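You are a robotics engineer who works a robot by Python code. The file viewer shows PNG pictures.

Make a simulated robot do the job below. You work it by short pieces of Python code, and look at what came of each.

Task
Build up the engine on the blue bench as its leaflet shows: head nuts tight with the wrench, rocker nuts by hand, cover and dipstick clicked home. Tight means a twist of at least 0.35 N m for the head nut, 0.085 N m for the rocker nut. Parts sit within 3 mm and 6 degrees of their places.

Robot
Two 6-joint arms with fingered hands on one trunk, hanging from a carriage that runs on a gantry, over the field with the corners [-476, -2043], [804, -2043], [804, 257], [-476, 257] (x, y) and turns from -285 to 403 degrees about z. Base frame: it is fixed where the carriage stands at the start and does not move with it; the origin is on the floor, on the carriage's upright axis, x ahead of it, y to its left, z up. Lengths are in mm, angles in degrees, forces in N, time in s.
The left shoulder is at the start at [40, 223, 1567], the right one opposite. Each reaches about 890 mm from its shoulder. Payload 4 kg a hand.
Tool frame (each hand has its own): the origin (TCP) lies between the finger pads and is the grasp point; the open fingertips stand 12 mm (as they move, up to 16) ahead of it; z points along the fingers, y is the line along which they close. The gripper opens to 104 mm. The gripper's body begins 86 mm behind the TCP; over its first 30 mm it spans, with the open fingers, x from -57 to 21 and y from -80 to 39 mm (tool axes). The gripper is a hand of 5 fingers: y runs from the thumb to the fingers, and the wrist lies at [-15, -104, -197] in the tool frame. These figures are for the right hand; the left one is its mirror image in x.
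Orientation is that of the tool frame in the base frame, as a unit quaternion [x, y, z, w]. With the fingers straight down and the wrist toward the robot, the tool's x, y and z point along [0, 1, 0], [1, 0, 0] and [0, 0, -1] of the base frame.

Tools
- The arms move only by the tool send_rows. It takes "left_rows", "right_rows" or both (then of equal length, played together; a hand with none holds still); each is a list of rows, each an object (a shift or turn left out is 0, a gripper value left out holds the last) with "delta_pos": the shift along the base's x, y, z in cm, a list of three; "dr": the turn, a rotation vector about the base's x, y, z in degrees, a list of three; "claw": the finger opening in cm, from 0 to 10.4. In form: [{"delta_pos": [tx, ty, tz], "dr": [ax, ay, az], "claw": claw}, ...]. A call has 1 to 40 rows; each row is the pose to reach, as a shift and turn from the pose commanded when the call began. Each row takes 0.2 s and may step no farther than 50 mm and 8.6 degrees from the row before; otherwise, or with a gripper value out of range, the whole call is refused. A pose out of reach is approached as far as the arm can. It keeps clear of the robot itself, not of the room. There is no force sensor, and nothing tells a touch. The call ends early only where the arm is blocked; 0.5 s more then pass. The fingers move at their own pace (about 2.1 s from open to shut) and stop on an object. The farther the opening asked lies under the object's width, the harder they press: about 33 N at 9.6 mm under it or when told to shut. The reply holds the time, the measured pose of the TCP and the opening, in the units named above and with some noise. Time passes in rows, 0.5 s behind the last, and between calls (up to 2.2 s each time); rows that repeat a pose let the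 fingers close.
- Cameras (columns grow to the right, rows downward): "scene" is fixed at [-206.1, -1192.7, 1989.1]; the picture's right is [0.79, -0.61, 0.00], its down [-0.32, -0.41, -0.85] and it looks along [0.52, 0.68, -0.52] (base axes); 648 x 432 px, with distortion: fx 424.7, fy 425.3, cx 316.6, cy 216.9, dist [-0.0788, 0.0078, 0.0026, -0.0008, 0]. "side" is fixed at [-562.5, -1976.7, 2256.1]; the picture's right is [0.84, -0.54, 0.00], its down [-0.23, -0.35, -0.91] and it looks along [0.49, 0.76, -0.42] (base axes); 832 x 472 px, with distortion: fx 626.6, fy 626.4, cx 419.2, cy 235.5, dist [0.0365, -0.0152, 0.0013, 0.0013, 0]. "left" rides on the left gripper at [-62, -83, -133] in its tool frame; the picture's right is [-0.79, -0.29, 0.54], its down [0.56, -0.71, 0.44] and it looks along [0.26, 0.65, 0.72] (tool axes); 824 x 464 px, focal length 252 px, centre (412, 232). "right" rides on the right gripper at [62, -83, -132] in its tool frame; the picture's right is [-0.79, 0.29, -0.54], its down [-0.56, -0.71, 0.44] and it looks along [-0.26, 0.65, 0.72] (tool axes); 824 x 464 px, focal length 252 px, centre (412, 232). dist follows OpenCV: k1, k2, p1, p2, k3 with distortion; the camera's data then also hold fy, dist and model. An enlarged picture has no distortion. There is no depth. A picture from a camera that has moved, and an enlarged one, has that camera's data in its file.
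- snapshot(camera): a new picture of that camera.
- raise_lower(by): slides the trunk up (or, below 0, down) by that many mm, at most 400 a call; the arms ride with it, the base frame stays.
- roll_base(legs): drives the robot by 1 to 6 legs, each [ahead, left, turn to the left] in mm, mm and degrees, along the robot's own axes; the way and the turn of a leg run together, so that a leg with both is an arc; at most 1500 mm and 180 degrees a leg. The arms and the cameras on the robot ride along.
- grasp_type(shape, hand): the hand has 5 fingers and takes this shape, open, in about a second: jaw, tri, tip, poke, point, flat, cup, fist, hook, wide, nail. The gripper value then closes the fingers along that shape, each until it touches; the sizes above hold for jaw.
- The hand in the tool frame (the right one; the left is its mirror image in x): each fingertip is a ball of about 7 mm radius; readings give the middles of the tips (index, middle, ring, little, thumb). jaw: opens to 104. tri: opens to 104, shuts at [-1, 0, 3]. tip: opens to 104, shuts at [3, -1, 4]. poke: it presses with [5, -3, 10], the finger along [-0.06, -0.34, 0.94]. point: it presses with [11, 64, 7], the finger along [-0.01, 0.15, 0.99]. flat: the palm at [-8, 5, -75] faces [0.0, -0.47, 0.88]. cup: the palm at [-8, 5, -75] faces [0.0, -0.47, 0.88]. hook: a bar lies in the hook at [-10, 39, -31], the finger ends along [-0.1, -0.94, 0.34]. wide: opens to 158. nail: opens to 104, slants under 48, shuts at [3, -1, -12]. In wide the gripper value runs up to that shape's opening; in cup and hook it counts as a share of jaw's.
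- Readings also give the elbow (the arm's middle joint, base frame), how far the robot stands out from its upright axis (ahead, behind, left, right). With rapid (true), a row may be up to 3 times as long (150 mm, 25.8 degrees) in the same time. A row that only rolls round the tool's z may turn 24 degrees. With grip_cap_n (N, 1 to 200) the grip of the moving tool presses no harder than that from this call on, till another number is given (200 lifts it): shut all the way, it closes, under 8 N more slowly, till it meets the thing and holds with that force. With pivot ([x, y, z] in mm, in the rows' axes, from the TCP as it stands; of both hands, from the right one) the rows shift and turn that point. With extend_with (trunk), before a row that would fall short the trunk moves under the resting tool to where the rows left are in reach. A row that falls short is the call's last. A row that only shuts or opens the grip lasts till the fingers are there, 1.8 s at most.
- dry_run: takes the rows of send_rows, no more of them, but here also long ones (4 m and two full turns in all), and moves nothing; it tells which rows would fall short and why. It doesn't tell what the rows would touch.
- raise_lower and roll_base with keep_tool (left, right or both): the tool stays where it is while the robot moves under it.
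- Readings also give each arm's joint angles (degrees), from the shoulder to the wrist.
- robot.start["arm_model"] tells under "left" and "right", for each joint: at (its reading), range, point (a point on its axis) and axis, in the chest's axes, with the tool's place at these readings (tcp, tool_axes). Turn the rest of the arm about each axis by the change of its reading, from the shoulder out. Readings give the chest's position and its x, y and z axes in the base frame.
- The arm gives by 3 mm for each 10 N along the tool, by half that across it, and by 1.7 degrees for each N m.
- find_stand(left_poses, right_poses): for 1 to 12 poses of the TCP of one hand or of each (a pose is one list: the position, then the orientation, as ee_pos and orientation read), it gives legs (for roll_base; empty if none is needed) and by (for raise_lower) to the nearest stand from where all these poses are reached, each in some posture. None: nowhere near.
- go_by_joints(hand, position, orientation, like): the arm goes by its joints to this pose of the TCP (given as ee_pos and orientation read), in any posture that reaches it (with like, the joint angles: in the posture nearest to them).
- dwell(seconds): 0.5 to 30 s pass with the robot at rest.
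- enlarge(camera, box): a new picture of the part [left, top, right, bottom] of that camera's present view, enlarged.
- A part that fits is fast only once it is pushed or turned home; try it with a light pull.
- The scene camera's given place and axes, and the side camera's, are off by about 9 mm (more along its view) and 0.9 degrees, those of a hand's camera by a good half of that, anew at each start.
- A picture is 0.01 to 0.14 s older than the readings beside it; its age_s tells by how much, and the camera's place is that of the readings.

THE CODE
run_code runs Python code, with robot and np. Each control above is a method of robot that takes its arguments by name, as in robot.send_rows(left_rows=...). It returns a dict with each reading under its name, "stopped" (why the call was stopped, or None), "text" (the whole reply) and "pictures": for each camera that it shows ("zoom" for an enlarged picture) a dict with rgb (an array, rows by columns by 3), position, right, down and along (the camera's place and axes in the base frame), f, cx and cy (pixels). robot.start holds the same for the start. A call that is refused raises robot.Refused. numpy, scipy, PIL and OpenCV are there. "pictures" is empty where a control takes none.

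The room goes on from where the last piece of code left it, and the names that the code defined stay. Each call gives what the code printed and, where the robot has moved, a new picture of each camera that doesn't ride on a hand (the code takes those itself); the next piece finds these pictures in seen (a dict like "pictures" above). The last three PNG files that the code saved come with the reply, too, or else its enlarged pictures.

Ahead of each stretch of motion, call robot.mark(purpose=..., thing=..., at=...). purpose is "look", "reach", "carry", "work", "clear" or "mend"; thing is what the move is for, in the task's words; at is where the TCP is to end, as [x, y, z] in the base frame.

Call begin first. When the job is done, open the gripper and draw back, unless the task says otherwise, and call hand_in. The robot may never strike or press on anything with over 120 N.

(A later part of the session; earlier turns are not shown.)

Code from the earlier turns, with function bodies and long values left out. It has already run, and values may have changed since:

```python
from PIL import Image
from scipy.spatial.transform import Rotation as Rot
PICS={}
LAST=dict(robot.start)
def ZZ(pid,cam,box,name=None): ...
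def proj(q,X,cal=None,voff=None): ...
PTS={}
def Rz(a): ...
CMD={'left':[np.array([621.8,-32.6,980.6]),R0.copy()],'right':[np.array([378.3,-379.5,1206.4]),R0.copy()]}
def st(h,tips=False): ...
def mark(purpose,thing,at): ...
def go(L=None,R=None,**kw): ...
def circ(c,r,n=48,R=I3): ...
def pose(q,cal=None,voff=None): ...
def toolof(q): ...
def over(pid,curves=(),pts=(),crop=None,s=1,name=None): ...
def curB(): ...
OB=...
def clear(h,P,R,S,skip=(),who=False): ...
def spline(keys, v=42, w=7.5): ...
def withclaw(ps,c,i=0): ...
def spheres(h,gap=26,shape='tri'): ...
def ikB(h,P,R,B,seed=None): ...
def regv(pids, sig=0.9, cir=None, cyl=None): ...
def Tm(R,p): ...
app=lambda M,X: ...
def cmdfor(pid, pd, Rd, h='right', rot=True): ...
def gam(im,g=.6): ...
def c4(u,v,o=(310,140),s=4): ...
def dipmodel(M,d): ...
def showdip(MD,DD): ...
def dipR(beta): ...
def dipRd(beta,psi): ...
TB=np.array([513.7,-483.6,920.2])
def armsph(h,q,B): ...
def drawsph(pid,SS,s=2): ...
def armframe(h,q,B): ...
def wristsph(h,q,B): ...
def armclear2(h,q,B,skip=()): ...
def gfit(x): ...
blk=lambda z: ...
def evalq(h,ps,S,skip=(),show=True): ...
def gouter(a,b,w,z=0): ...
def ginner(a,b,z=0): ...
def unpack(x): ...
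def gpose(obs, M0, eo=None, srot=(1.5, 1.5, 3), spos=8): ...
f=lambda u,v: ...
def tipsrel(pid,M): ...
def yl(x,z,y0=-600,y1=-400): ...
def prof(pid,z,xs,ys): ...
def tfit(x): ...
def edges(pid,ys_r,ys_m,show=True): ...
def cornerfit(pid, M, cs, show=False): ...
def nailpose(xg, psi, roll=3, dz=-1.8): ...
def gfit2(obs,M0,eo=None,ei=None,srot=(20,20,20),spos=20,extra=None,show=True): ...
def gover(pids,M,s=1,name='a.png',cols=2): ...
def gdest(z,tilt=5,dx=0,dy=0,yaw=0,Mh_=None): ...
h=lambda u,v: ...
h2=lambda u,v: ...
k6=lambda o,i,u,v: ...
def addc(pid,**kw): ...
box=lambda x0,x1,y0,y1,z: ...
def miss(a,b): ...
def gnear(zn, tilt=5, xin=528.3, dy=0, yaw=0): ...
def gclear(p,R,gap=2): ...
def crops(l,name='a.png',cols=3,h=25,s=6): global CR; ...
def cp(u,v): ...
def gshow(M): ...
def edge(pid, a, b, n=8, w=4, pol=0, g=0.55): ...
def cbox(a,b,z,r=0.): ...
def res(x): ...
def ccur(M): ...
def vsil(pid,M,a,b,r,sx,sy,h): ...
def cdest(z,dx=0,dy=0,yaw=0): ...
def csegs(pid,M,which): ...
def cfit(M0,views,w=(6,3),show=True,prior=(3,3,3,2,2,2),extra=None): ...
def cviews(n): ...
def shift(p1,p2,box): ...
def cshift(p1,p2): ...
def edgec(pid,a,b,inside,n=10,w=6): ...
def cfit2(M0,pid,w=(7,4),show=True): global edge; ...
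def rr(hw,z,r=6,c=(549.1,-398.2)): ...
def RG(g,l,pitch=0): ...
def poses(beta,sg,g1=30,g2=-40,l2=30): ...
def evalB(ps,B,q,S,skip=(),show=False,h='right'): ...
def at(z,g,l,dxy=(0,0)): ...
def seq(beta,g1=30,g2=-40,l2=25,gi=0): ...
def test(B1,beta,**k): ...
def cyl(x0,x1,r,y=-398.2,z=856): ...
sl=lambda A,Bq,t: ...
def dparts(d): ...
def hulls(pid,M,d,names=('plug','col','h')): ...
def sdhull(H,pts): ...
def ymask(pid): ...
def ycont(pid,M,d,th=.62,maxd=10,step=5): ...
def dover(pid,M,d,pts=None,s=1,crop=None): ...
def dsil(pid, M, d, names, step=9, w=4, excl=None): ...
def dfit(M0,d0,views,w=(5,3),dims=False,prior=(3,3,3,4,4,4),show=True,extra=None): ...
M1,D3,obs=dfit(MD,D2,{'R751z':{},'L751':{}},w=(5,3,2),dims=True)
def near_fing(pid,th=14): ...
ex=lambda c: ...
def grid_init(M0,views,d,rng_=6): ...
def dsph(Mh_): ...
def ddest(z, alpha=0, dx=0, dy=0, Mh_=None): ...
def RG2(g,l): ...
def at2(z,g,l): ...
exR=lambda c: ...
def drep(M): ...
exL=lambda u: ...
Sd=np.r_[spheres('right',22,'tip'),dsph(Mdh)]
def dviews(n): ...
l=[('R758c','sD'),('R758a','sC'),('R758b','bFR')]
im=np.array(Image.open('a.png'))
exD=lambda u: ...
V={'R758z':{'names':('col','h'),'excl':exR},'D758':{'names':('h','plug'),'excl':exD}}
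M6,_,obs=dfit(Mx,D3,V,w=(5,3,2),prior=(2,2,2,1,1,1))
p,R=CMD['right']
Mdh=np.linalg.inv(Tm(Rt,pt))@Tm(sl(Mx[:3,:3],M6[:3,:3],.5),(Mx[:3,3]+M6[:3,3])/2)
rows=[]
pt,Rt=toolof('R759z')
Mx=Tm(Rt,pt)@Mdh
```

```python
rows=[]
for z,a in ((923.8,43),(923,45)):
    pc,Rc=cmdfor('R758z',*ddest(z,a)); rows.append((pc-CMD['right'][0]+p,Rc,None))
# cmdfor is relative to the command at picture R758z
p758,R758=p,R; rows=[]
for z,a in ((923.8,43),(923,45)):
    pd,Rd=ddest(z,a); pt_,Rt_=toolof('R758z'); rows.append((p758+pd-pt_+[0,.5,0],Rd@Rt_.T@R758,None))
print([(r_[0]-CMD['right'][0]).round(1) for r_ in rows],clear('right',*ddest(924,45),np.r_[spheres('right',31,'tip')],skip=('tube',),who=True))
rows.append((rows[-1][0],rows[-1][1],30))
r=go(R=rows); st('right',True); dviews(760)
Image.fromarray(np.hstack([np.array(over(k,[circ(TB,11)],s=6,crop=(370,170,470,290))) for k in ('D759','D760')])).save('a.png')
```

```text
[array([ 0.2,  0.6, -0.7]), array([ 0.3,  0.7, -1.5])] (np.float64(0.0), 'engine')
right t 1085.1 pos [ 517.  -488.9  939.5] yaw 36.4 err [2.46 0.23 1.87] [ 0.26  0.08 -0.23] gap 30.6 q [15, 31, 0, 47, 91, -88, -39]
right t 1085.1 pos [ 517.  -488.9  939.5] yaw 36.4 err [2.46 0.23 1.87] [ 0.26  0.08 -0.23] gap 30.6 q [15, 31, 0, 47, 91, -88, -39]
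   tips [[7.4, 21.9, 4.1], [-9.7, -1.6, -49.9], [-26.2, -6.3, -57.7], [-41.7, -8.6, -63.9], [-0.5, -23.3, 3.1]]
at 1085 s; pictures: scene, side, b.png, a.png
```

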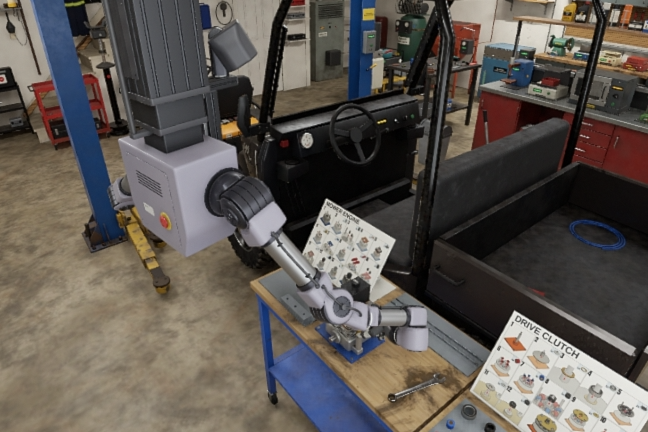

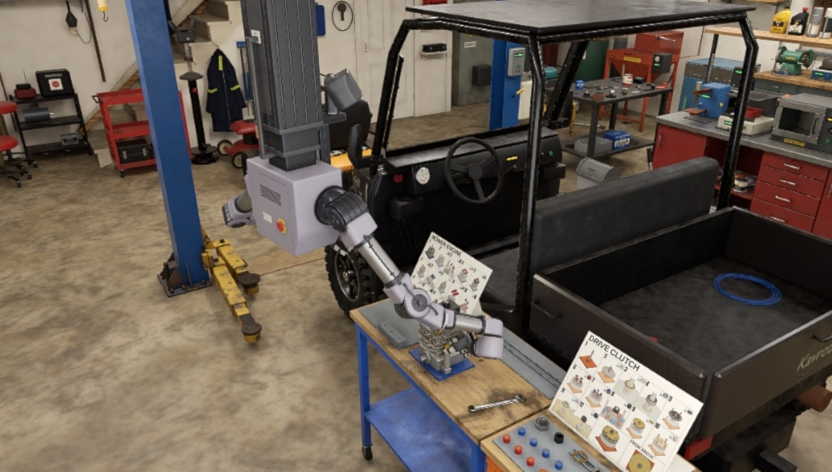

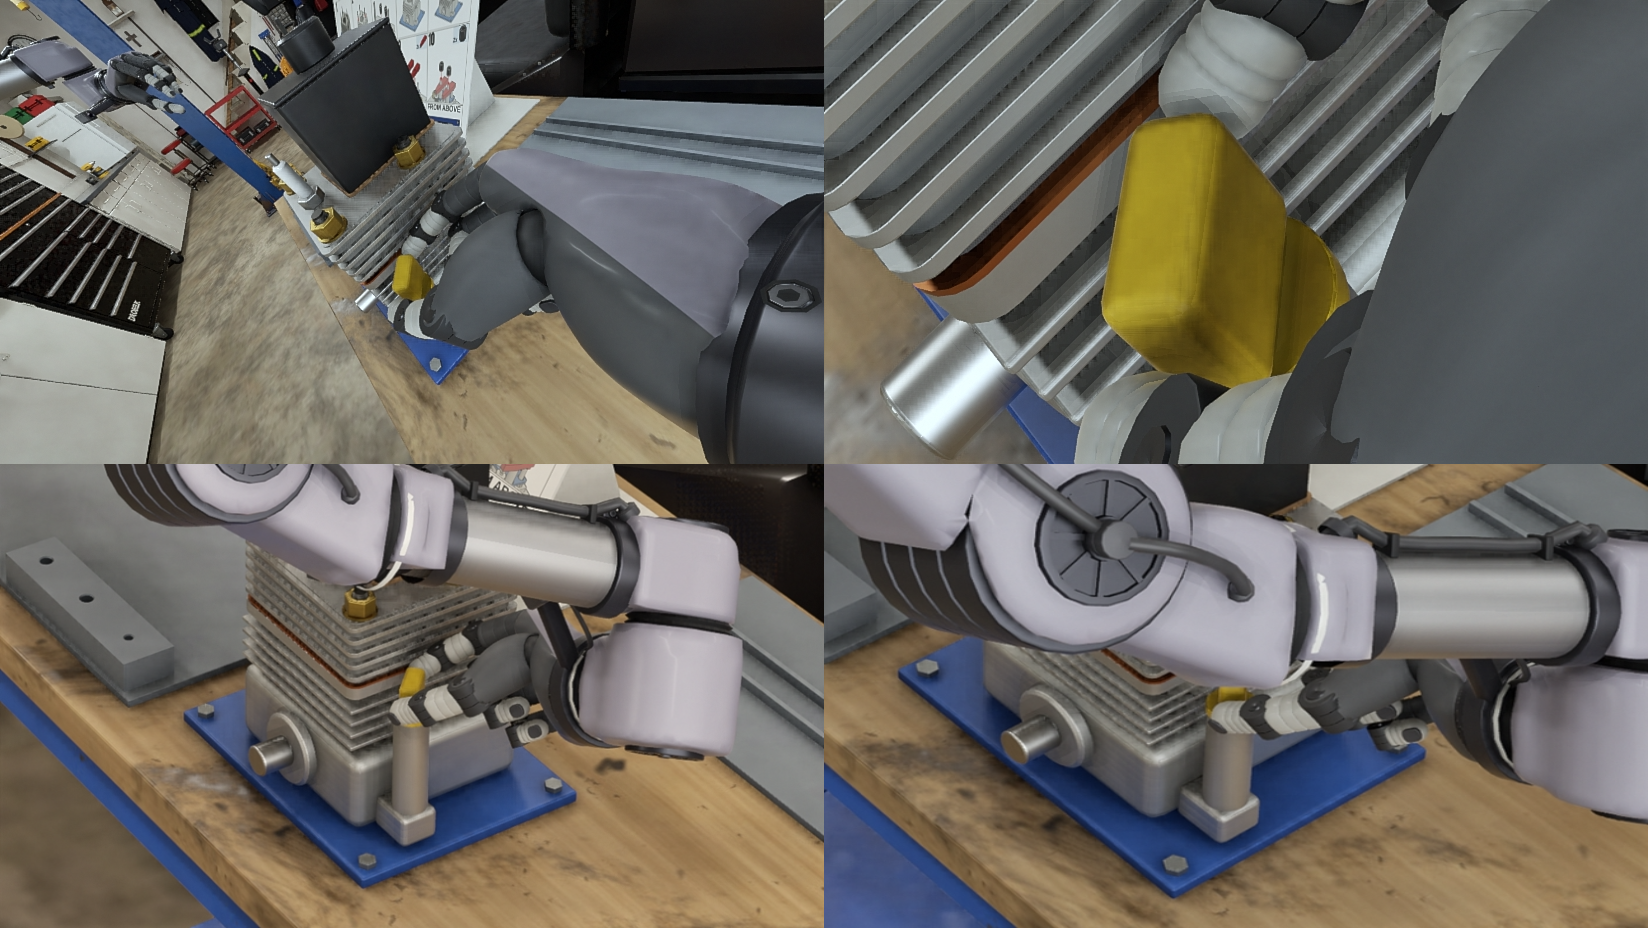

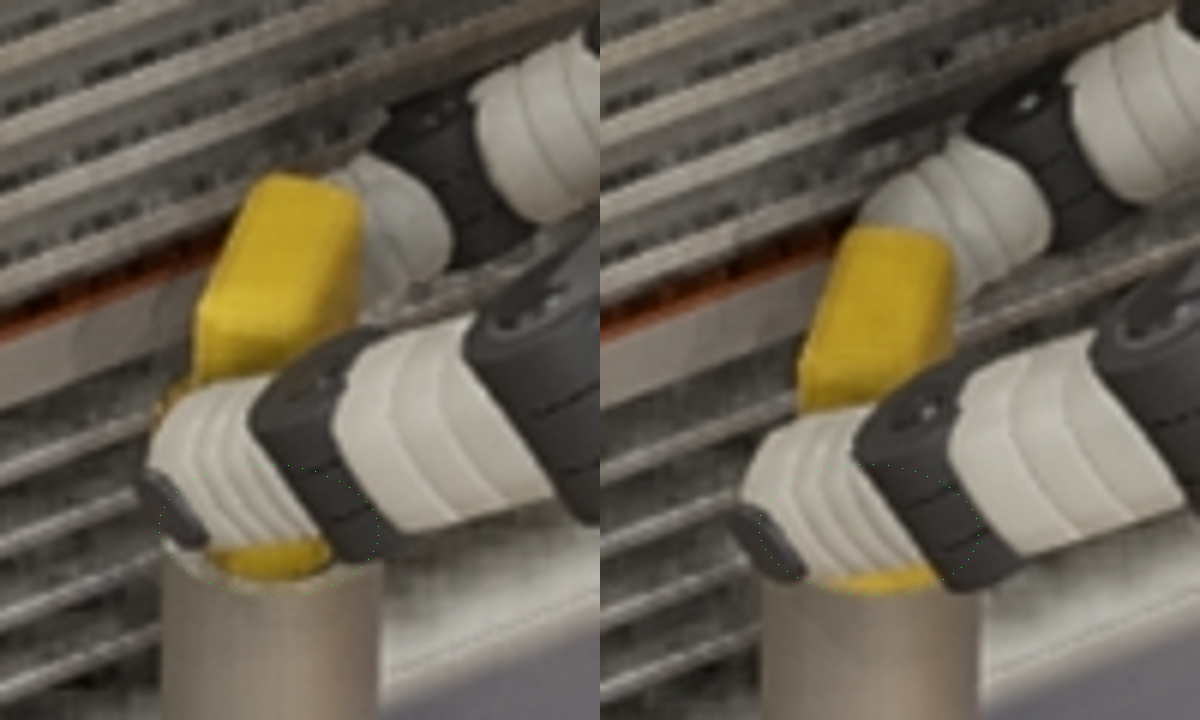

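```python
ZZ('R760a','right',[290,130,430,209]); ZZ('R760c','right',[270,190,410,269]); ZZ('R760b','right',[370,320,510,399])
l=[('R760c','sD'),('R760a','sC'),('R760b','bFR')]
crops([(p_,proj(p_,PTS[k])) for p_,k in l],cols=3,h=50,s=3)
im=np.array(Image.open('a.png')); Image.fromarray(gam(im,.7)).save('a.png')
```

```text
R760c [228  87]
R760a [602   5]
R760b [328 200]
at 1085 s; pictures: a.png
```

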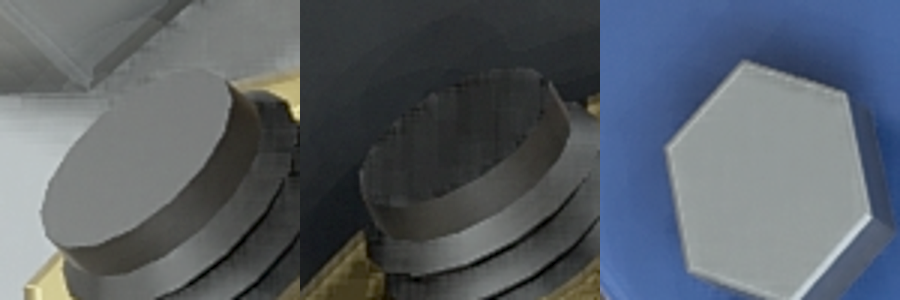

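```python
addc('R760c',sD=cp(136,158)); addc('R760a',sC=cp(456,138)); addc('R760b',bFR=cp(769,180)); regv(['R760c','R760a','R760b'],sig=1.5)
Mx=Tm(Rz(45-90),np.r_[TB[:2],920.5]); exR2=lambda c:(c[1]>368) or (c[0]>497 and c[1]>295)
exD=lambda u:u[1]>236 or (u[0]>425 and u[1]>222)
V={'R760z':{'names':('col','h'),'excl':exR2},'D760':{'names':('h',),'excl':exD}}
M7,_,obs=dfit(Mx,D3,V,w=(8,5,3,2),prior=(1,1,2,1,1,5)); drep(M7)
Image.fromarray(np.hstack([dover('D760',M7,D3,obs['D760'],s=6,crop=(370,170,470,290)),dover('R760z',M7,D3,obs['R760z'],s=2,crop=(220,60,560,420))])).save('b.png')
pt,Rt=toolof('R760z'); print(pt,CMD['right'][0])
for t in (LAST['right_fingertips'][0],LAST['right_fingertips'][4]): X=pt+Rt@np.array(t); print(X,app(np.linalg.inv(M7),X))
```

```text
R760c off [ 0.39  1.88 -1.28] [ 0.05  0.07 -0.04] res [ 0.4  0.2  0.1 -0.3 -0.9  0. ]
d [ 0.21 -0.   -0.77 -1.13 -0.38 -1.05] sd [0.08 0.37 0.39 0.49 0.25 0.37] n {'R760z': 64, 'D760': 6} med 0.45 dims [49.77  9.87  6.56  4.76 11.98 22.83 25.76 11.19  2.07  2.31]
collar [ 513.91 -483.6   919.73] off [ 0.21 -0.  ] tip [ 514.29 -484.78  860.15] tip off [ 0.59 -1.18] tilt [-0.37  1.13] alpha 43.9
[ 516.47 -488.4   938.62] [ 514.54 -489.13  937.63]
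[ 529.99 -469.23  939.62] [ 1.19 21.37 20.06]
[ 496.27 -500.36  939.88] [  0.2  -24.52  19.93]
at 1085 s; pictures: b.png
```

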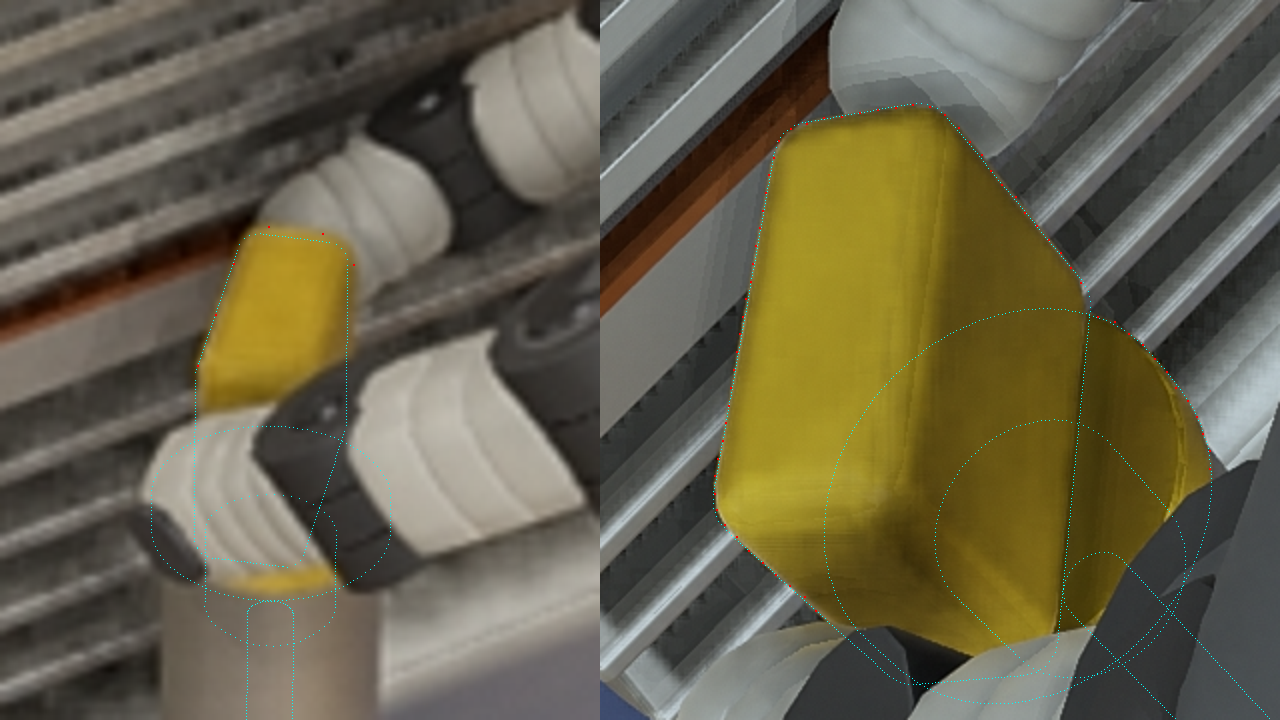

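```python
OB['handle2']=('b',(513.7,-483.6,936.4),(12.9,5.6,11.4),44); OB['collar']=('b',(513.7,-483.6,922.6),(10.5,10.5,2.4),44)
TI2,TT2=np.array([6,9.5,4.3]),np.array([-.3,-11.5,3.]); BALL2=(TI2+TT2)/2; dl=(TI2-TT2)/np.linalg.norm(TI2-TT2)
rv=np.cross(dl,[0,1,0.]); RC2=Rot.from_rotvec(rv/np.linalg.norm(rv)*np.arcsin(np.linalg.norm(rv))).as_matrix()
def RG2(g,l): return RG(g,l)@RC2
def at2(z,g,l,dx=0,dy=0): R=RG2(g,l); return np.r_[TB[0]+dx,TB[1]+dy,z]-R@BALL2,R
def tipS(gap):
    S=spheres('right',gap,'tip'); S[np.abs(S[:,2]-4)<1,3]=7.3; return S
for l in (25,30,35,40):
    for g in (-42,-38,-34):
        print(l,g,[clear('right',*at2(z,g,l),tipS(gp),skip=('tube','handle2','collar'),who=True)[0] for z,gp in ((955,21),(936,21),(936,10))],ikB('right',*at2(936,g,l),curB())[0])
p,R=CMD['right']; off=pt-p; print(off)
l2=35; g2=-38; pe,Re=at2(962,g2,l2,0,-1.5)
bm=lambda X,R_:np.array(X,float)-R_@BALL2
b0=pt+Rt@BALL2
keys=[(pt,Rt),(bm(b0+[5,-5.5,7],Rt),Rt),(bm(b0+[8,-11,20],sl(Rt,Re,.1)),sl(Rt,Re,.1)),(bm([516,-494,965],sl(Rt,Re,.55)),sl(Rt,Re,.55)),(pe,Re)]
ps=spline(keys,v=9,w=7); o=evalq('right',ps,tipS(30),skip=('tube',))
```

```text
25 -42 [np.float64(-3.5), np.float64(-3.8), np.float64(-0.7)] 15.8
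25 -38 [np.float64(-1.9), np.float64(-1.9), np.float64(1.3)] 17.2
25 -34 [np.float64(-0.2), np.float64(-0.2), np.float64(3.1)] 18.7
30 -42 [np.float64(-2.3), np.float64(-2.3), np.float64(1.2)] 17.5
30 -38 [np.float64(-0.7), np.float64(-0.7), np.float64(2.9)] 19.1
30 -34 [np.float64(1.1), np.float64(1.1), np.float64(4.4)] 20.7
35 -42 [np.float64(-1.2), np.float64(-1.2), np.float64(2.5)] 19.1
35 -38 [np.float64(0.5), np.float64(0.5), np.float64(4.0)] 20.8
35 -34 [np.float64(2.3), np.float64(2.3), np.float64(5.6)] 22.4
40 -42 [np.float64(-0.2), np.float64(-0.2), np.float64(3.5)] 19.9
40 -38 [np.float64(1.6), np.float64(1.6), np.float64(5.1)] 18.4
40 -34 [np.float64(3.5), np.float64(3.5), np.float64(6.8)] 17.3
[1.92 0.73 0.99]
[ 521. -493.  944.] 36 m 23 step 1 2.2 handle2 (167.0, 'bench') [ 16.  31.   0.  45.  91. -88. -39.]
[ 523. -497.  952.] 33 m 26 step 8 4.7 handle2 (178.0, 'handle2') [ 10.  33.   0.  54.  94. -84. -33.]
[ 524. -500.  959.] 27 m 24 step 9 10.4 handle2 (182.0, 'handle2') [  4.  36.   0.  63.  97. -77. -26.]
[ 523. -500.  961.] 21 m 23 step 9 11.3 handle2 (182.0, 'handle2') [ -3.  38.   0.  72.  98. -68. -19.]
[ 522. -500.  962.] 14 m 22 step 9 12.4 handle2 (183.0, 'cover') [ -9.  40.   0.  80.  98. -59. -13.]
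[ 521. -500.  964.] 7 m 21 step 9 13.3 handle2 (178.0, 'cover') [-14.  41.   0.  87.  95. -50.  -5.]
[ 519. -499.  965.] 0 m 21 step 10 13.8 handle2 (170.0, 'cover') [-19.  41.   0.  93.  88. -42.   5.]
[ 517. -499.  965.] -7 m 22 step 12 13.9 handle2 (163.0, 'cover') [-23.  39.   0.  98.  77. -35.  17.]
[ 516. -499.  965.] -13 m 22 step 15 13.5 handle2 (158.0, 'cover') [-26.  37.   0. 102.  62. -32.  31.]
[ 515. -498.  965.] -20 m 20 step 16 13.1 handle2 (154.0, 'cover') [-28.  33.   0. 105.  46. -30.  45.]
[ 514. -497.  965.] -27 m 20 step 16 13.0 handle2 (150.0, 'engine') [-30.  28.   0. 106.  30. -30.  58.]
[ 513. -495.  965.] -34 m 22 step 14 12.5 engine (146.0, 'engine') [-30.  23.   0. 107.  16. -32.  69.]
[ 512. -493.  965.] -40 m 24 step 13 8.6 engine (142.0, 'nD') [-30.  18.   0. 107.   3. -34.  79.]
[ 512. -491.  964.] -47 m 26 step 12 4.7 engine (135.0, 'plug') [-29.  13.   0. 106.  -9. -36.  87.]
[ 511. -489.  963.] -54 m 22 step 11 -0.9 engine (127.0, 'plug') [-29.   9.   0. 105. -19. -39.  94.]
min margin 20.0 max step 16 min clear -0.9 arm 127
at 1085 s; pictures: none, as the robot has not moved
```

```python
l2=38; g2=-35; pe,Re=at2(960,g2,l2,0,-1.0)
keys=[(pt,Rt),(bm(b0+[5,-5.5,6],Rt),Rt),(bm(b0+[7,-10,18],sl(Rt,Re,.1)),sl(Rt,Re,.1)),(bm([516,-492,963],sl(Rt,Re,.55)),sl(Rt,Re,.55)),(pe,Re)]
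ps=spline(keys,v=8,w=7); o=evalq('right',ps[:5],tipS(30),skip=('tube',),show=False); o=evalq('right',ps[5:],tipS(22),skip=('tube',),show=False)
assert o[:,0].min()>10 and o[:,2].min()>1.5
rows=withclaw([(p_-off,R_@Rt.T@R,None) for p_,R_,_ in ps],21,3)
mark('reach','dipstick',at2(935,g2,l2)[0])
r=go(R=rows); st('right',True); dviews(761)
```

```text
min margin 21.8 max step 10 min clear 2.2 arm 166
min margin 18.2 max step 40 min clear 3.3 arm 133
right t 1088.4 pos [ 509.6 -490.3  959.1] yaw -50.5 err [ 0.54 -1.23 -0.97] [-0.39 -0.2  -0.17] gap 21.7 q [-30, 11, 0, 105, -15, -35, 93]
right t 1088.4 pos [ 509.6 -490.3  959.1] yaw -50.5 err [ 0.54 -1.23 -0.97] [-0.39 -0.2  -0.17] gap 21.7 q [-30, 11, 0, 105, -15, -35, 93]
   tips [[6.9, 16.8, 4.3], [-10.4, -4.0, -46.9], [-26.1, -6.9, -55.3], [-41.9, -8.3, -62.3], [-0.5, -18.5, 2.4]]
at 1088 s; pictures: scene, side, b.png
```

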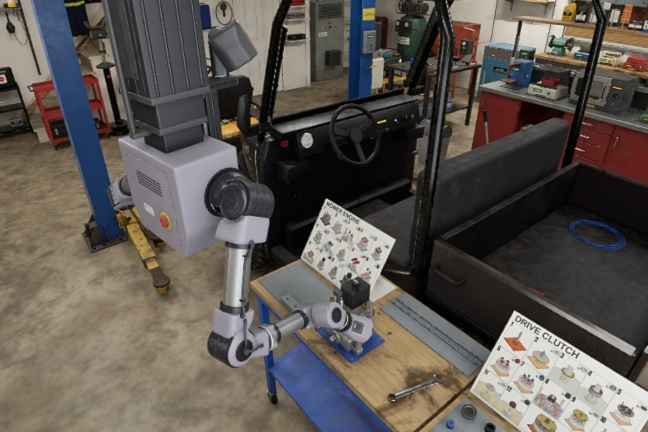

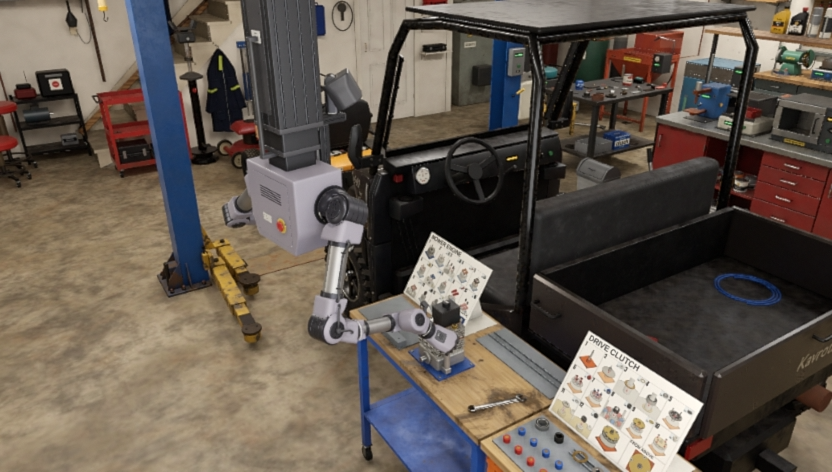

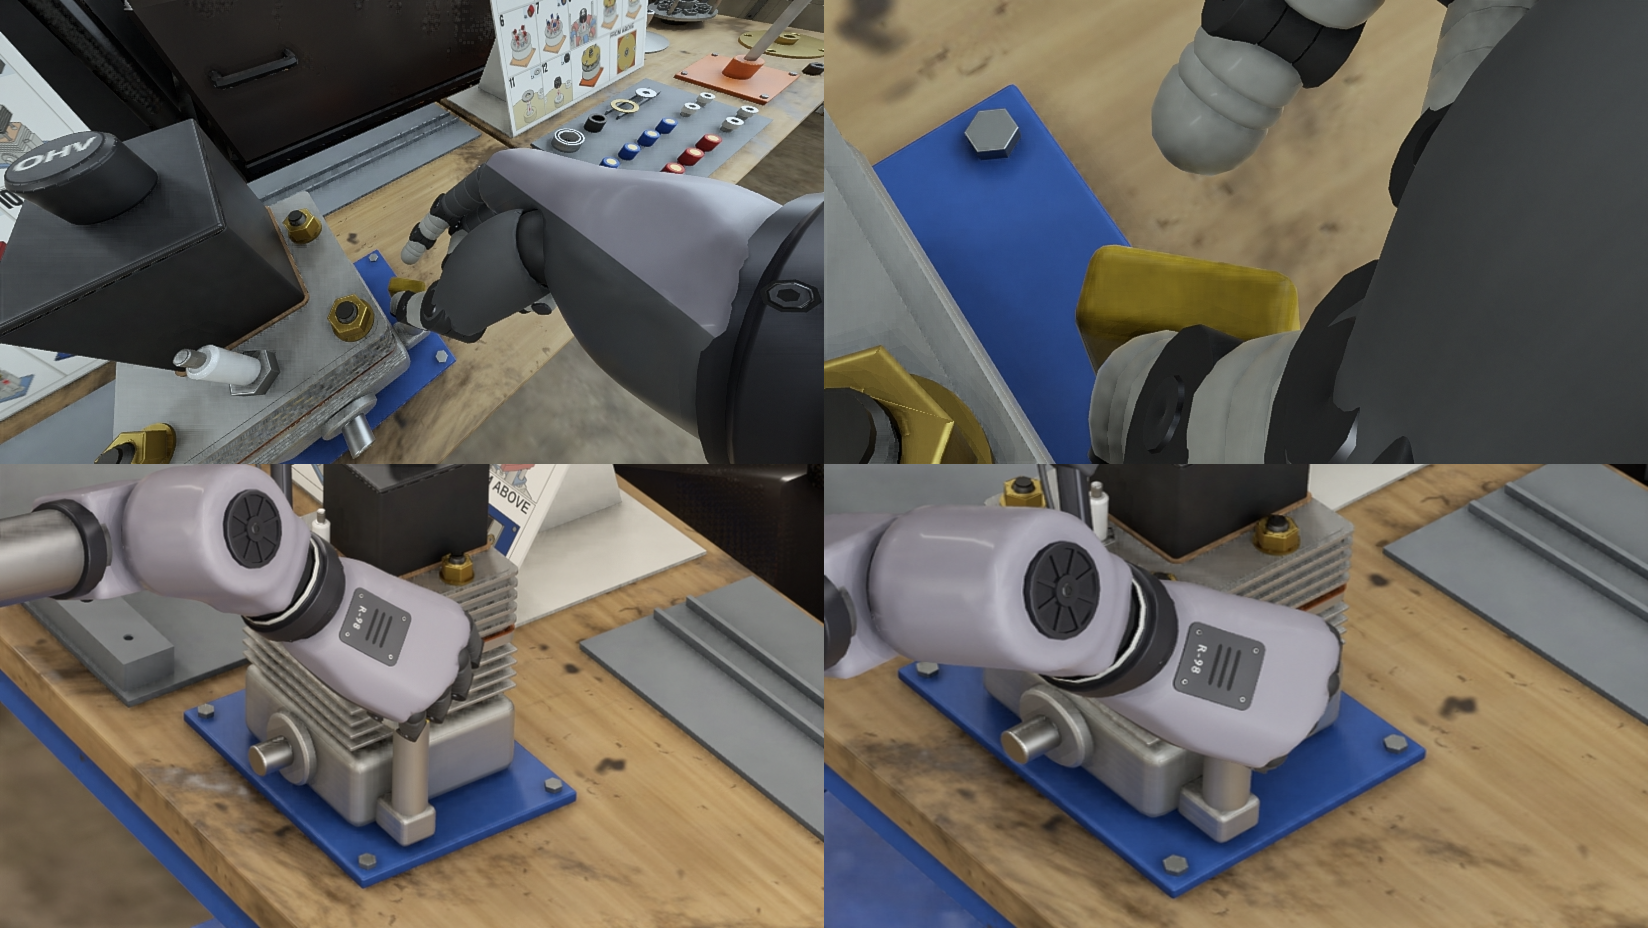

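```python
ZZ('R761a','right',[280,275,420,354]); ZZ('R761c','right',[240,190,380,269]); ZZ('R761b','right',[370,320,510,399]); print(pose(PICS['R761'])[0])
l=[('R761a','sD'),('R761c','sC'),('R761b','bFR'),('R761z','bBR')]
crops([(p_,proj(p_,PTS[k])) for p_,k in l],cols=2,h=75,s=3)
im=np.array(Image.open('a.png')); Image.fromarray(gam(im,.7)).save('a.png')
```

```text
[ 445.75 -458.08 1112.19]
R761a [287 134]
R761c [239  77]
R761b [338 136]
R761z [85 54]
at 1088 s; pictures: a.png
```

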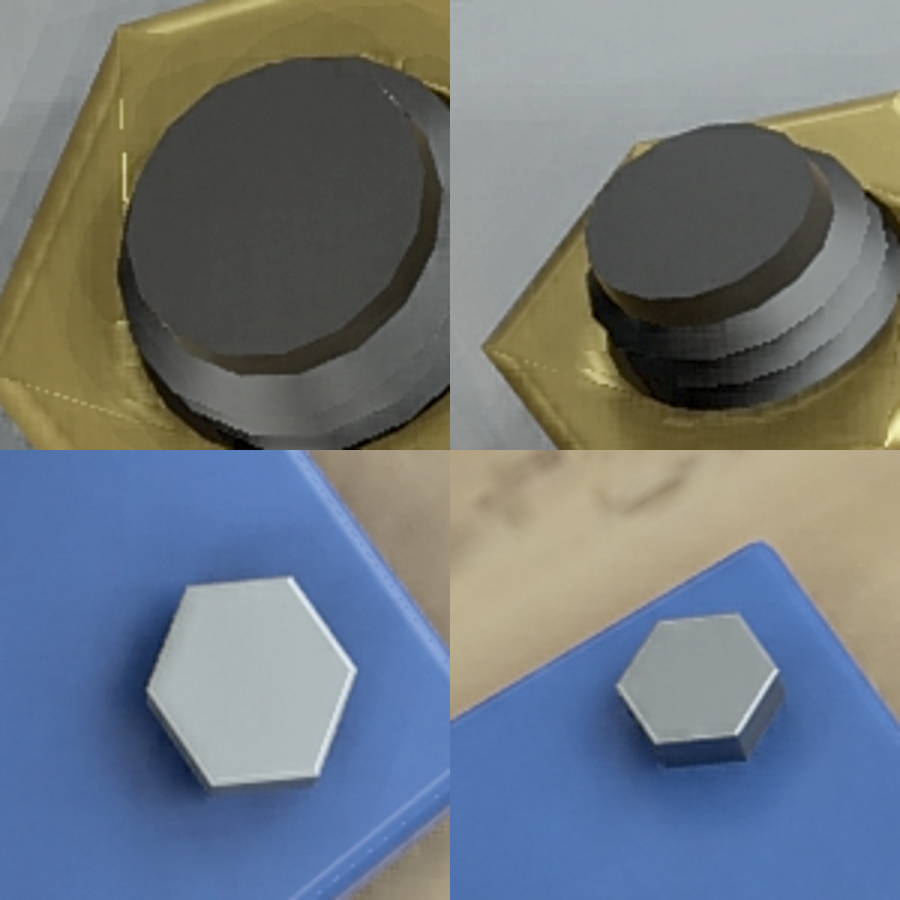

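```python
addc('R761a',sD=cp(275,206)); addc('R761c',sC=cp(700,211)); addc('R761b',bFR=cp(251,680)); addc('R761z',bBR=cp(698,677)); regv(['R761a','R761c','R761b','R761z'],sig=1.5)
Mx=Tm(Rz(44-90),np.r_[TB[:2],920.2]); ex3=lambda c:c[1]>322 and c[0]>262 or c[1]>365
M8,_,obs=dfit(Mx,D3,{'R761z':{'names':('h',),'excl':ex3}},w=(8,5,3,2),prior=(.5,.5,.5,.5,.5,5)); drep(M8)
Image.fromarray(dover('R761z',M8,D3,obs['R761z'],s=3,crop=(220,200,520,420))).save('b.png')
pt,Rt=toolof('R761z'); print(pt,CMD['right'][0])
for t in (LAST['right_fingertips'][0],LAST['right_fingertips'][4]): X=pt+Rt@np.array(t); print(X,app(np.linalg.inv(M8),X))
```

```text
R761a off [ 0.38  1.38 -0.85] [-0.06 -0.12 -0.01] res [-1.   0.7  2.2 -0.3  0.6 -0.8 -1.2 -0.2]
d [ 0.45 -0.71 -0.12  0.76  0.06 -0.23] sd [0.3  0.43 0.45 1.01 0.51 0.46] n {'R761z': 38} med 0.26 dims [49.77  9.87  6.56  4.76 11.98 22.83 25.76 11.19  2.07  2.31]
collar [ 514.15 -484.31  920.08] off [ 0.45 -0.71] tip [ 514.08 -483.52  860.49] tip off [0.38 0.08] tilt [ 0.06 -0.76] alpha 43.8
[ 510.02 -489.53  960.25] [ 509.06 -489.07  960.07]
[ 526.92 -497.31  958.78] [17.83  0.56 38.87]
[ 498.97 -474.49  960.38] [-18.    -3.82  40.15]
at 1088 s; pictures: b.png
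```

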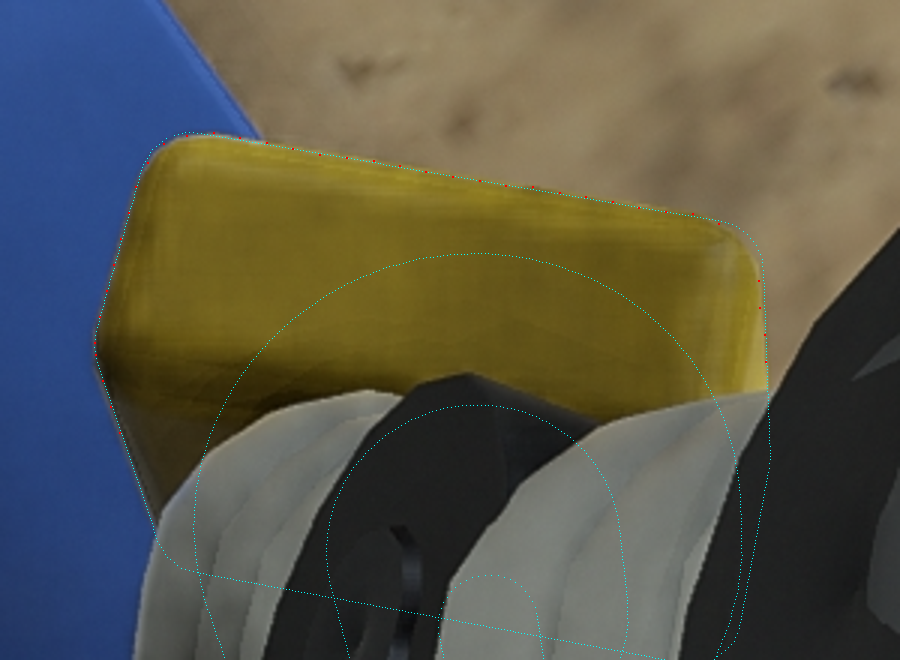

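```python
p,R=CMD['right']; b=pt+Rt@BALL2; print(b); d=np.r_[TB[0]+.2-b[0],TB[1]-.4-b[1],934.8-b[2]]; print(d)
rows=[(p+d*np.array([min(1,f*3),min(1,f*3),f]),R,None) for f in (.2,.45,.7,.9,1)]
o=evalq('right',[(r_[0]+pt-p,Rt,None) for r_ in rows],tipS(21.5),skip=('tube',))
r=go(R=rows+[(rows[-1][0],R,2),(rows[-1][0],R,None)],cap=10); st('right',True); dviews(762)
```

```text
[ 512.74 -485.8   959.15]
[  1.16   1.8  -24.35]
[ 511. -488.  955.] -51 m 24 step 1 3.4 engine (131.0, 'plug') [-29.  11.   0. 103. -16. -34.  93.]
[ 511. -488.  949.] -51 m 23 step 1 2.6 engine (128.0, 'plug') [-29.  10.   0. 102. -16. -33.  93.]
[ 511. -488.  943.] -51 m 21 step 1 2.6 engine (126.0, 'plug') [-28.  10.   0. 100. -17. -31.  94.]
[ 511. -488.  938.] -51 m 21 step 1 2.6 engine (125.0, 'plug') [-28.  10.   0.  99. -17. -31.  94.]
[ 511. -488.  936.] -51 m 20 step 1 2.6 engine (124.0, 'engine') [-28.  10.   0.  99. -17. -30.  94.]
min margin 20.2 max step 1 min clear 2.6 arm 124
right t 1091.3 pos [ 510.6 -486.6  936.9] yaw -50.4 err [0.37 0.66 1.18] [-0.07 -0.01 -0.13] gap 9.2 q [-28, 10, 0, 99, -17, -31, 94]
right t 1091.3 pos [ 510.6 -486.6  936.9] yaw -50.4 err [0.37 0.66 1.18] [-0.07 -0.01 -0.13] gap 9.2 q [-28, 10, 0, 99, -17, -31, 94]
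   tips [[6.5, 10.6, 2.8], [-10.4, -3.5, -53.7], [-25.7, -6.9, -61.9], [-42.0, -8.5, -66.9], [-0.8, -10.4, 2.7]]
at 1091 s; pictures: scene, side, b.png
```

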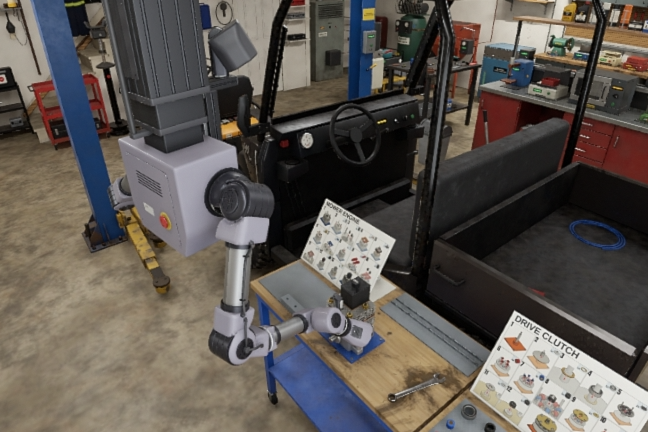

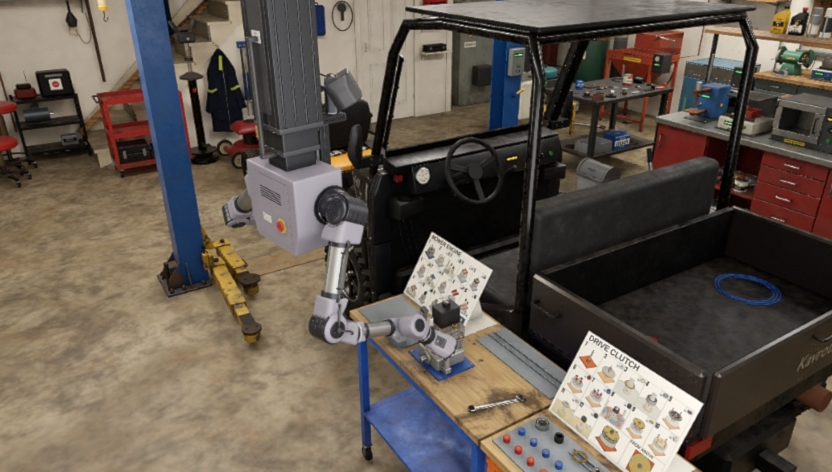

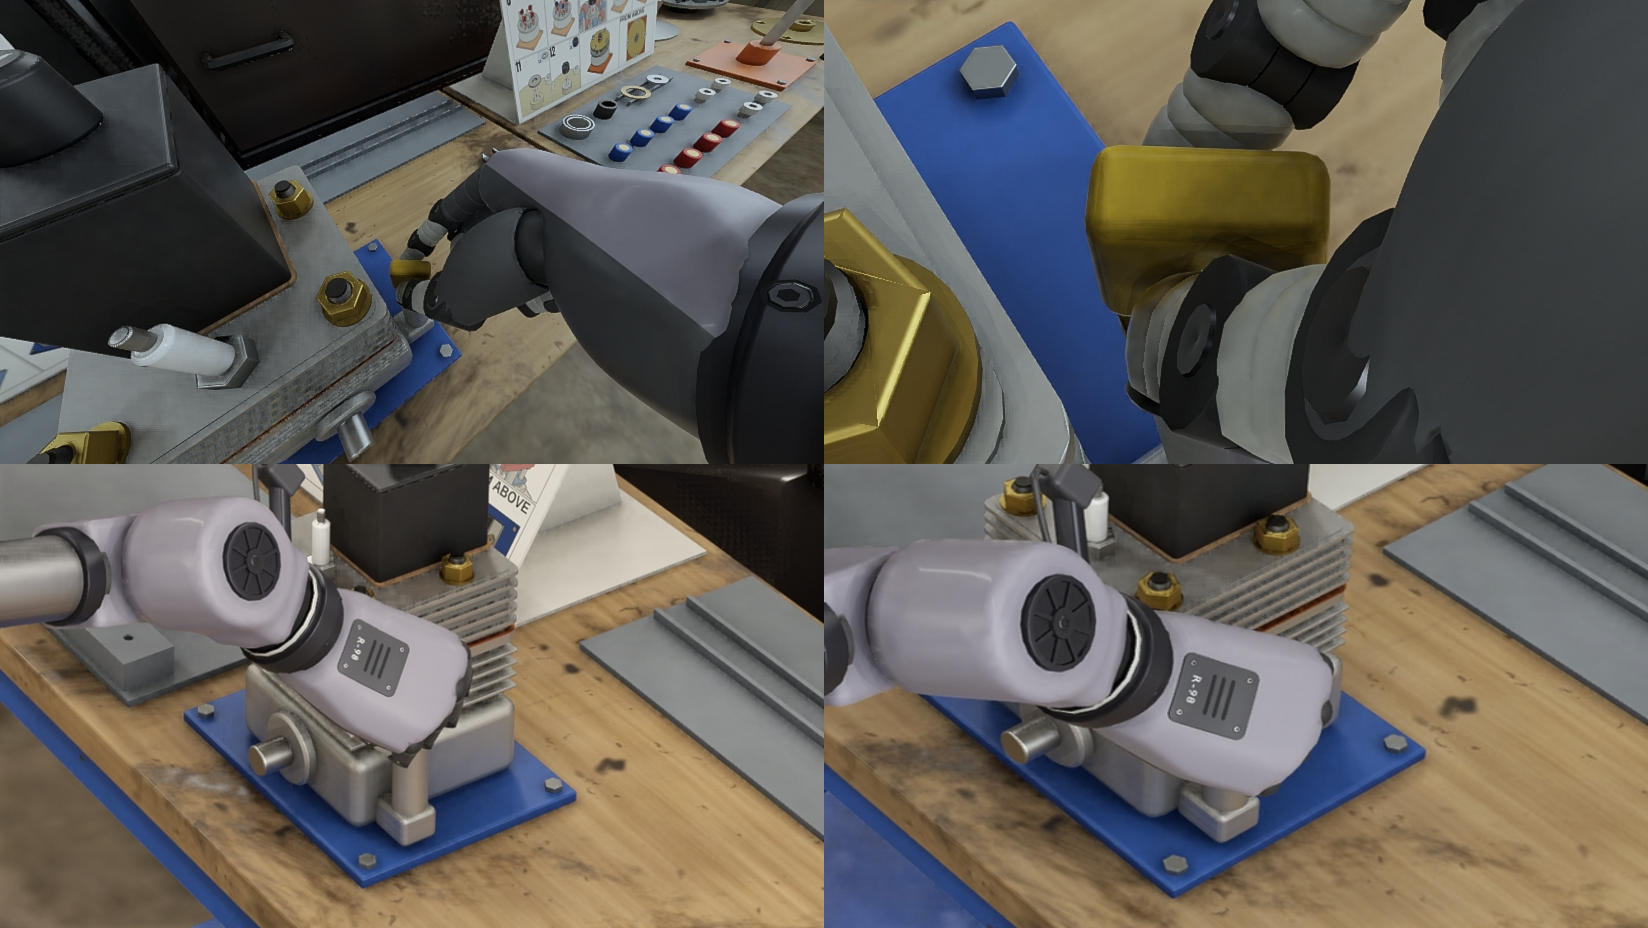

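```python
ZZ('R762a','right',[275,255,415,334]); ZZ('R762c','right',[220,160,360,239]); ZZ('R762b','right',[370,315,510,394])
l=[('R762a','sD'),('R762c','sC'),('R762b','bFR'),('R762z','bBR')]
crops([(p_,proj(p_,PTS[k])) for p_,k in l],cols=2,h=75,s=3)
im=np.array(Image.open('a.png')); Image.fromarray(gam(im,.7)).save('a.png')
```

```text
R762a [275 121]
R762c [290  80]
R762b [369 130]
R762z [86 -8]
at 1091 s; pictures: a.png
```

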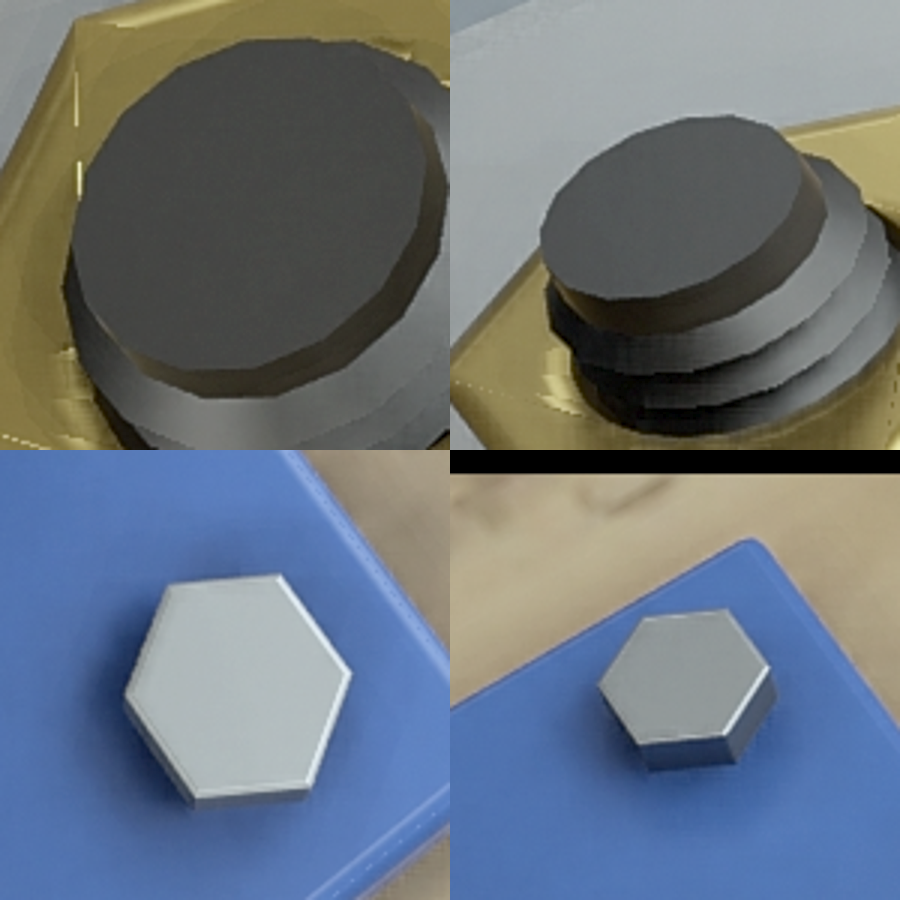

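```python
addc('R762a',sD=cp(249,204)); addc('R762c',sC=cp(671,207)); addc('R762b',bFR=cp(238,686)); addc('R762z',bBR=cp(685,676)); regv(['R762a','R762c','R762b','R762z'],sig=1.5)
Mx=Tm(Rz(51-90),np.r_[TB[:2],920.2]); ex4=lambda c:(c[1]>255 and c[0]>300) or c[1]>305
M9,_,obs=dfit(Mx,D3,{'R762z':{'names':('h',),'excl':ex4}},w=(10,6,3,2),prior=(.5,.5,.7,.7,.7,5)); drep(M9)
Image.fromarray(dover('R762z',M9,D3,obs['R762z'],s=3,crop=(220,110,540,360))).save('b.png')
pt,Rt=toolof('R762z'); print(pt,CMD['right'][0])
for t in (LAST['right_fingertips'][0],LAST['right_fingertips'][4]): X=pt+Rt@np.array(t); print(X,app(np.linalg.inv(M9),X))
```

```text
R762a off [ 0.26  0.87 -1.2 ] [-0.13 -0.13 -0.04] res [-1.1  0.7  3.3 -0.2  0.7 -0.6 -1.1 -0.4]
d [ 0.25 -1.08  0.73  2.01  0.23  1.13] sd [0.39 0.17 0.38 0.49 0.8  0.36] n {'R762z': 51} med 0.36 dims [49.77  9.87  6.56  4.76 11.98 22.83 25.76 11.19  2.07  2.31]
collar [ 513.95 -484.68  920.93] off [ 0.25 -1.08] tip [ 513.69 -482.6   861.36] tip off [-0.01  1.  ] tilt [ 0.25 -2.  ] alpha 52.1
[ 511.41 -486.12  936.29] [ 510.23 -487.26  935.72]
[ 523.55 -489.98  936.56] [10.44  2.11 15.85]
[ 505.36 -477.29  934.99] [-11.66   0.91  13.76]
at 1091 s; pictures: b.png
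```

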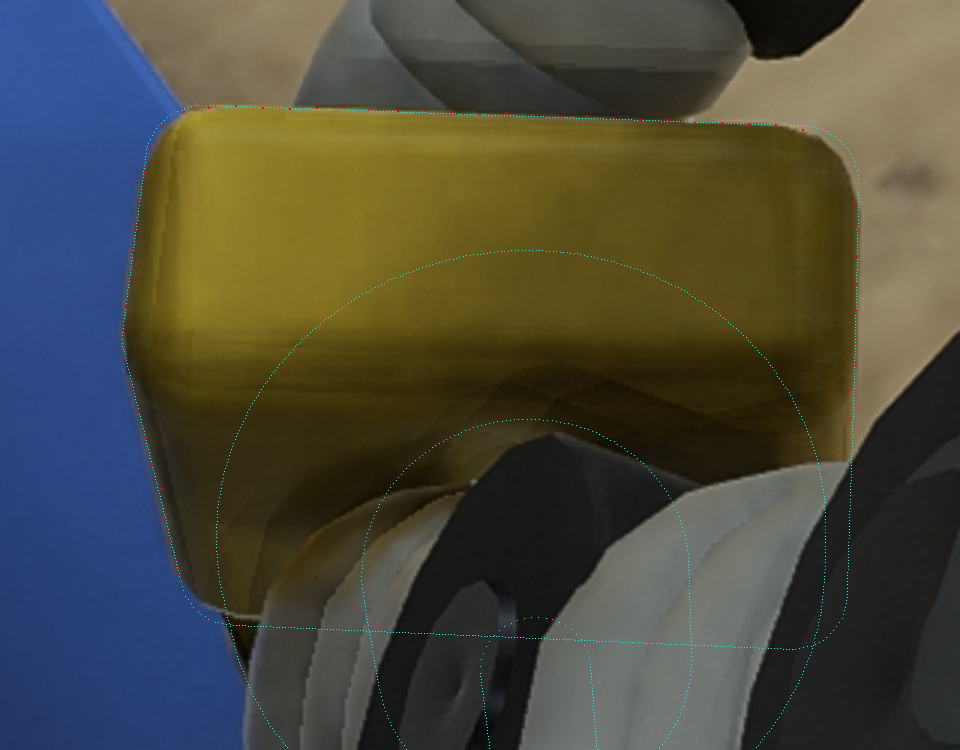

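```python
p,R=CMD['right']; off=pt-p; C0=app(M9,np.array([0,0,15.])); C1=np.r_[TB[:2],C0[2]+1.2]; print(C0)
rows=[]
for f in (.08,.2,.35,.5,.65,.8,.92,1):
    Q=Rz(38*f); Cc=C0+(C1-C0)*min(1,f*3); rows.append((Cc+Q@(pt-C0)-off,Q@R,None))
o=evalq('right',[(r_[0]+off,r_[1],None) for r_ in rows],tipS(9),skip=('tube','handle2','collar'))
mark('work','dipstick',rows[-1][0])
r=go(R=rows); st('right',True); dviews(763)
```

```text
[ 514.01 -485.21  935.92]
[ 511. -486.  937.] -47 m 20 step 5 5.9 engine (125.0, 'nD') [-28.  11.   0.  99. -12. -30.  88.]
[ 511. -485.  937.] -43 m 19 step 8 7.2 engine (125.0, 'nD') [-28.  13.   0. 100.  -5. -29.  81.]
[ 511. -485.  937.] -37 m 19 step 10 7.7 engine (126.0, 'nD') [-28.  16.   0. 101.   5. -29.  71.]
[ 512. -485.  937.] -31 m 19 step 10 8.8 engine (126.0, 'engine') [-28.  19.   0. 102.  15. -29.  61.]
[ 512. -486.  937.] -26 m 20 step 10 10.0 engine (127.0, 'engine') [-27.  22.   0. 102.  25. -30.  51.]
[ 512. -486.  937.] -20 m 21 step 10 11.2 engine (129.0, 'engine') [-26.  24.   0. 102.  35. -31.  41.]
[ 512. -486.  937.] -15 m 22 step 8 12.2 engine (131.0, 'engine') [-26.  27.   0. 101.  42. -32.  34.]
[ 512. -486.  937.] -12 m 23 step 5 12.8 engine (132.0, 'cover') [-25.  28.   0. 101.  47. -33.  29.]
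min margin 19.0 max step 10 min clear 5.9 arm 125
right t 1093.3 pos [ 512.9 -487.5  937.6] yaw -12.2 err [ 1.88 -0.44  0.68] [-0.04 -0.32  0.05] gap 10.4 q [-25, 28, 0, 101, 47, -33, 29]
right t 1093.3 pos [ 512.9 -487.5  937.6] yaw -12.2 err [ 1.88 -0.44  0.68] [-0.04 -0.32  0.05] gap 10.4 q [-25, 28, 0, 101, 47, -33, 29]
   tips [[6.0, 11.1, 3.6], [-11.0, -2.7, -59.3], [-26.5, -3.3, -66.1], [-42.9, -7.1, -69.4], [-0.3, -10.1, 2.8]]
at 1093 s; pictures: scene, side, b.png
```

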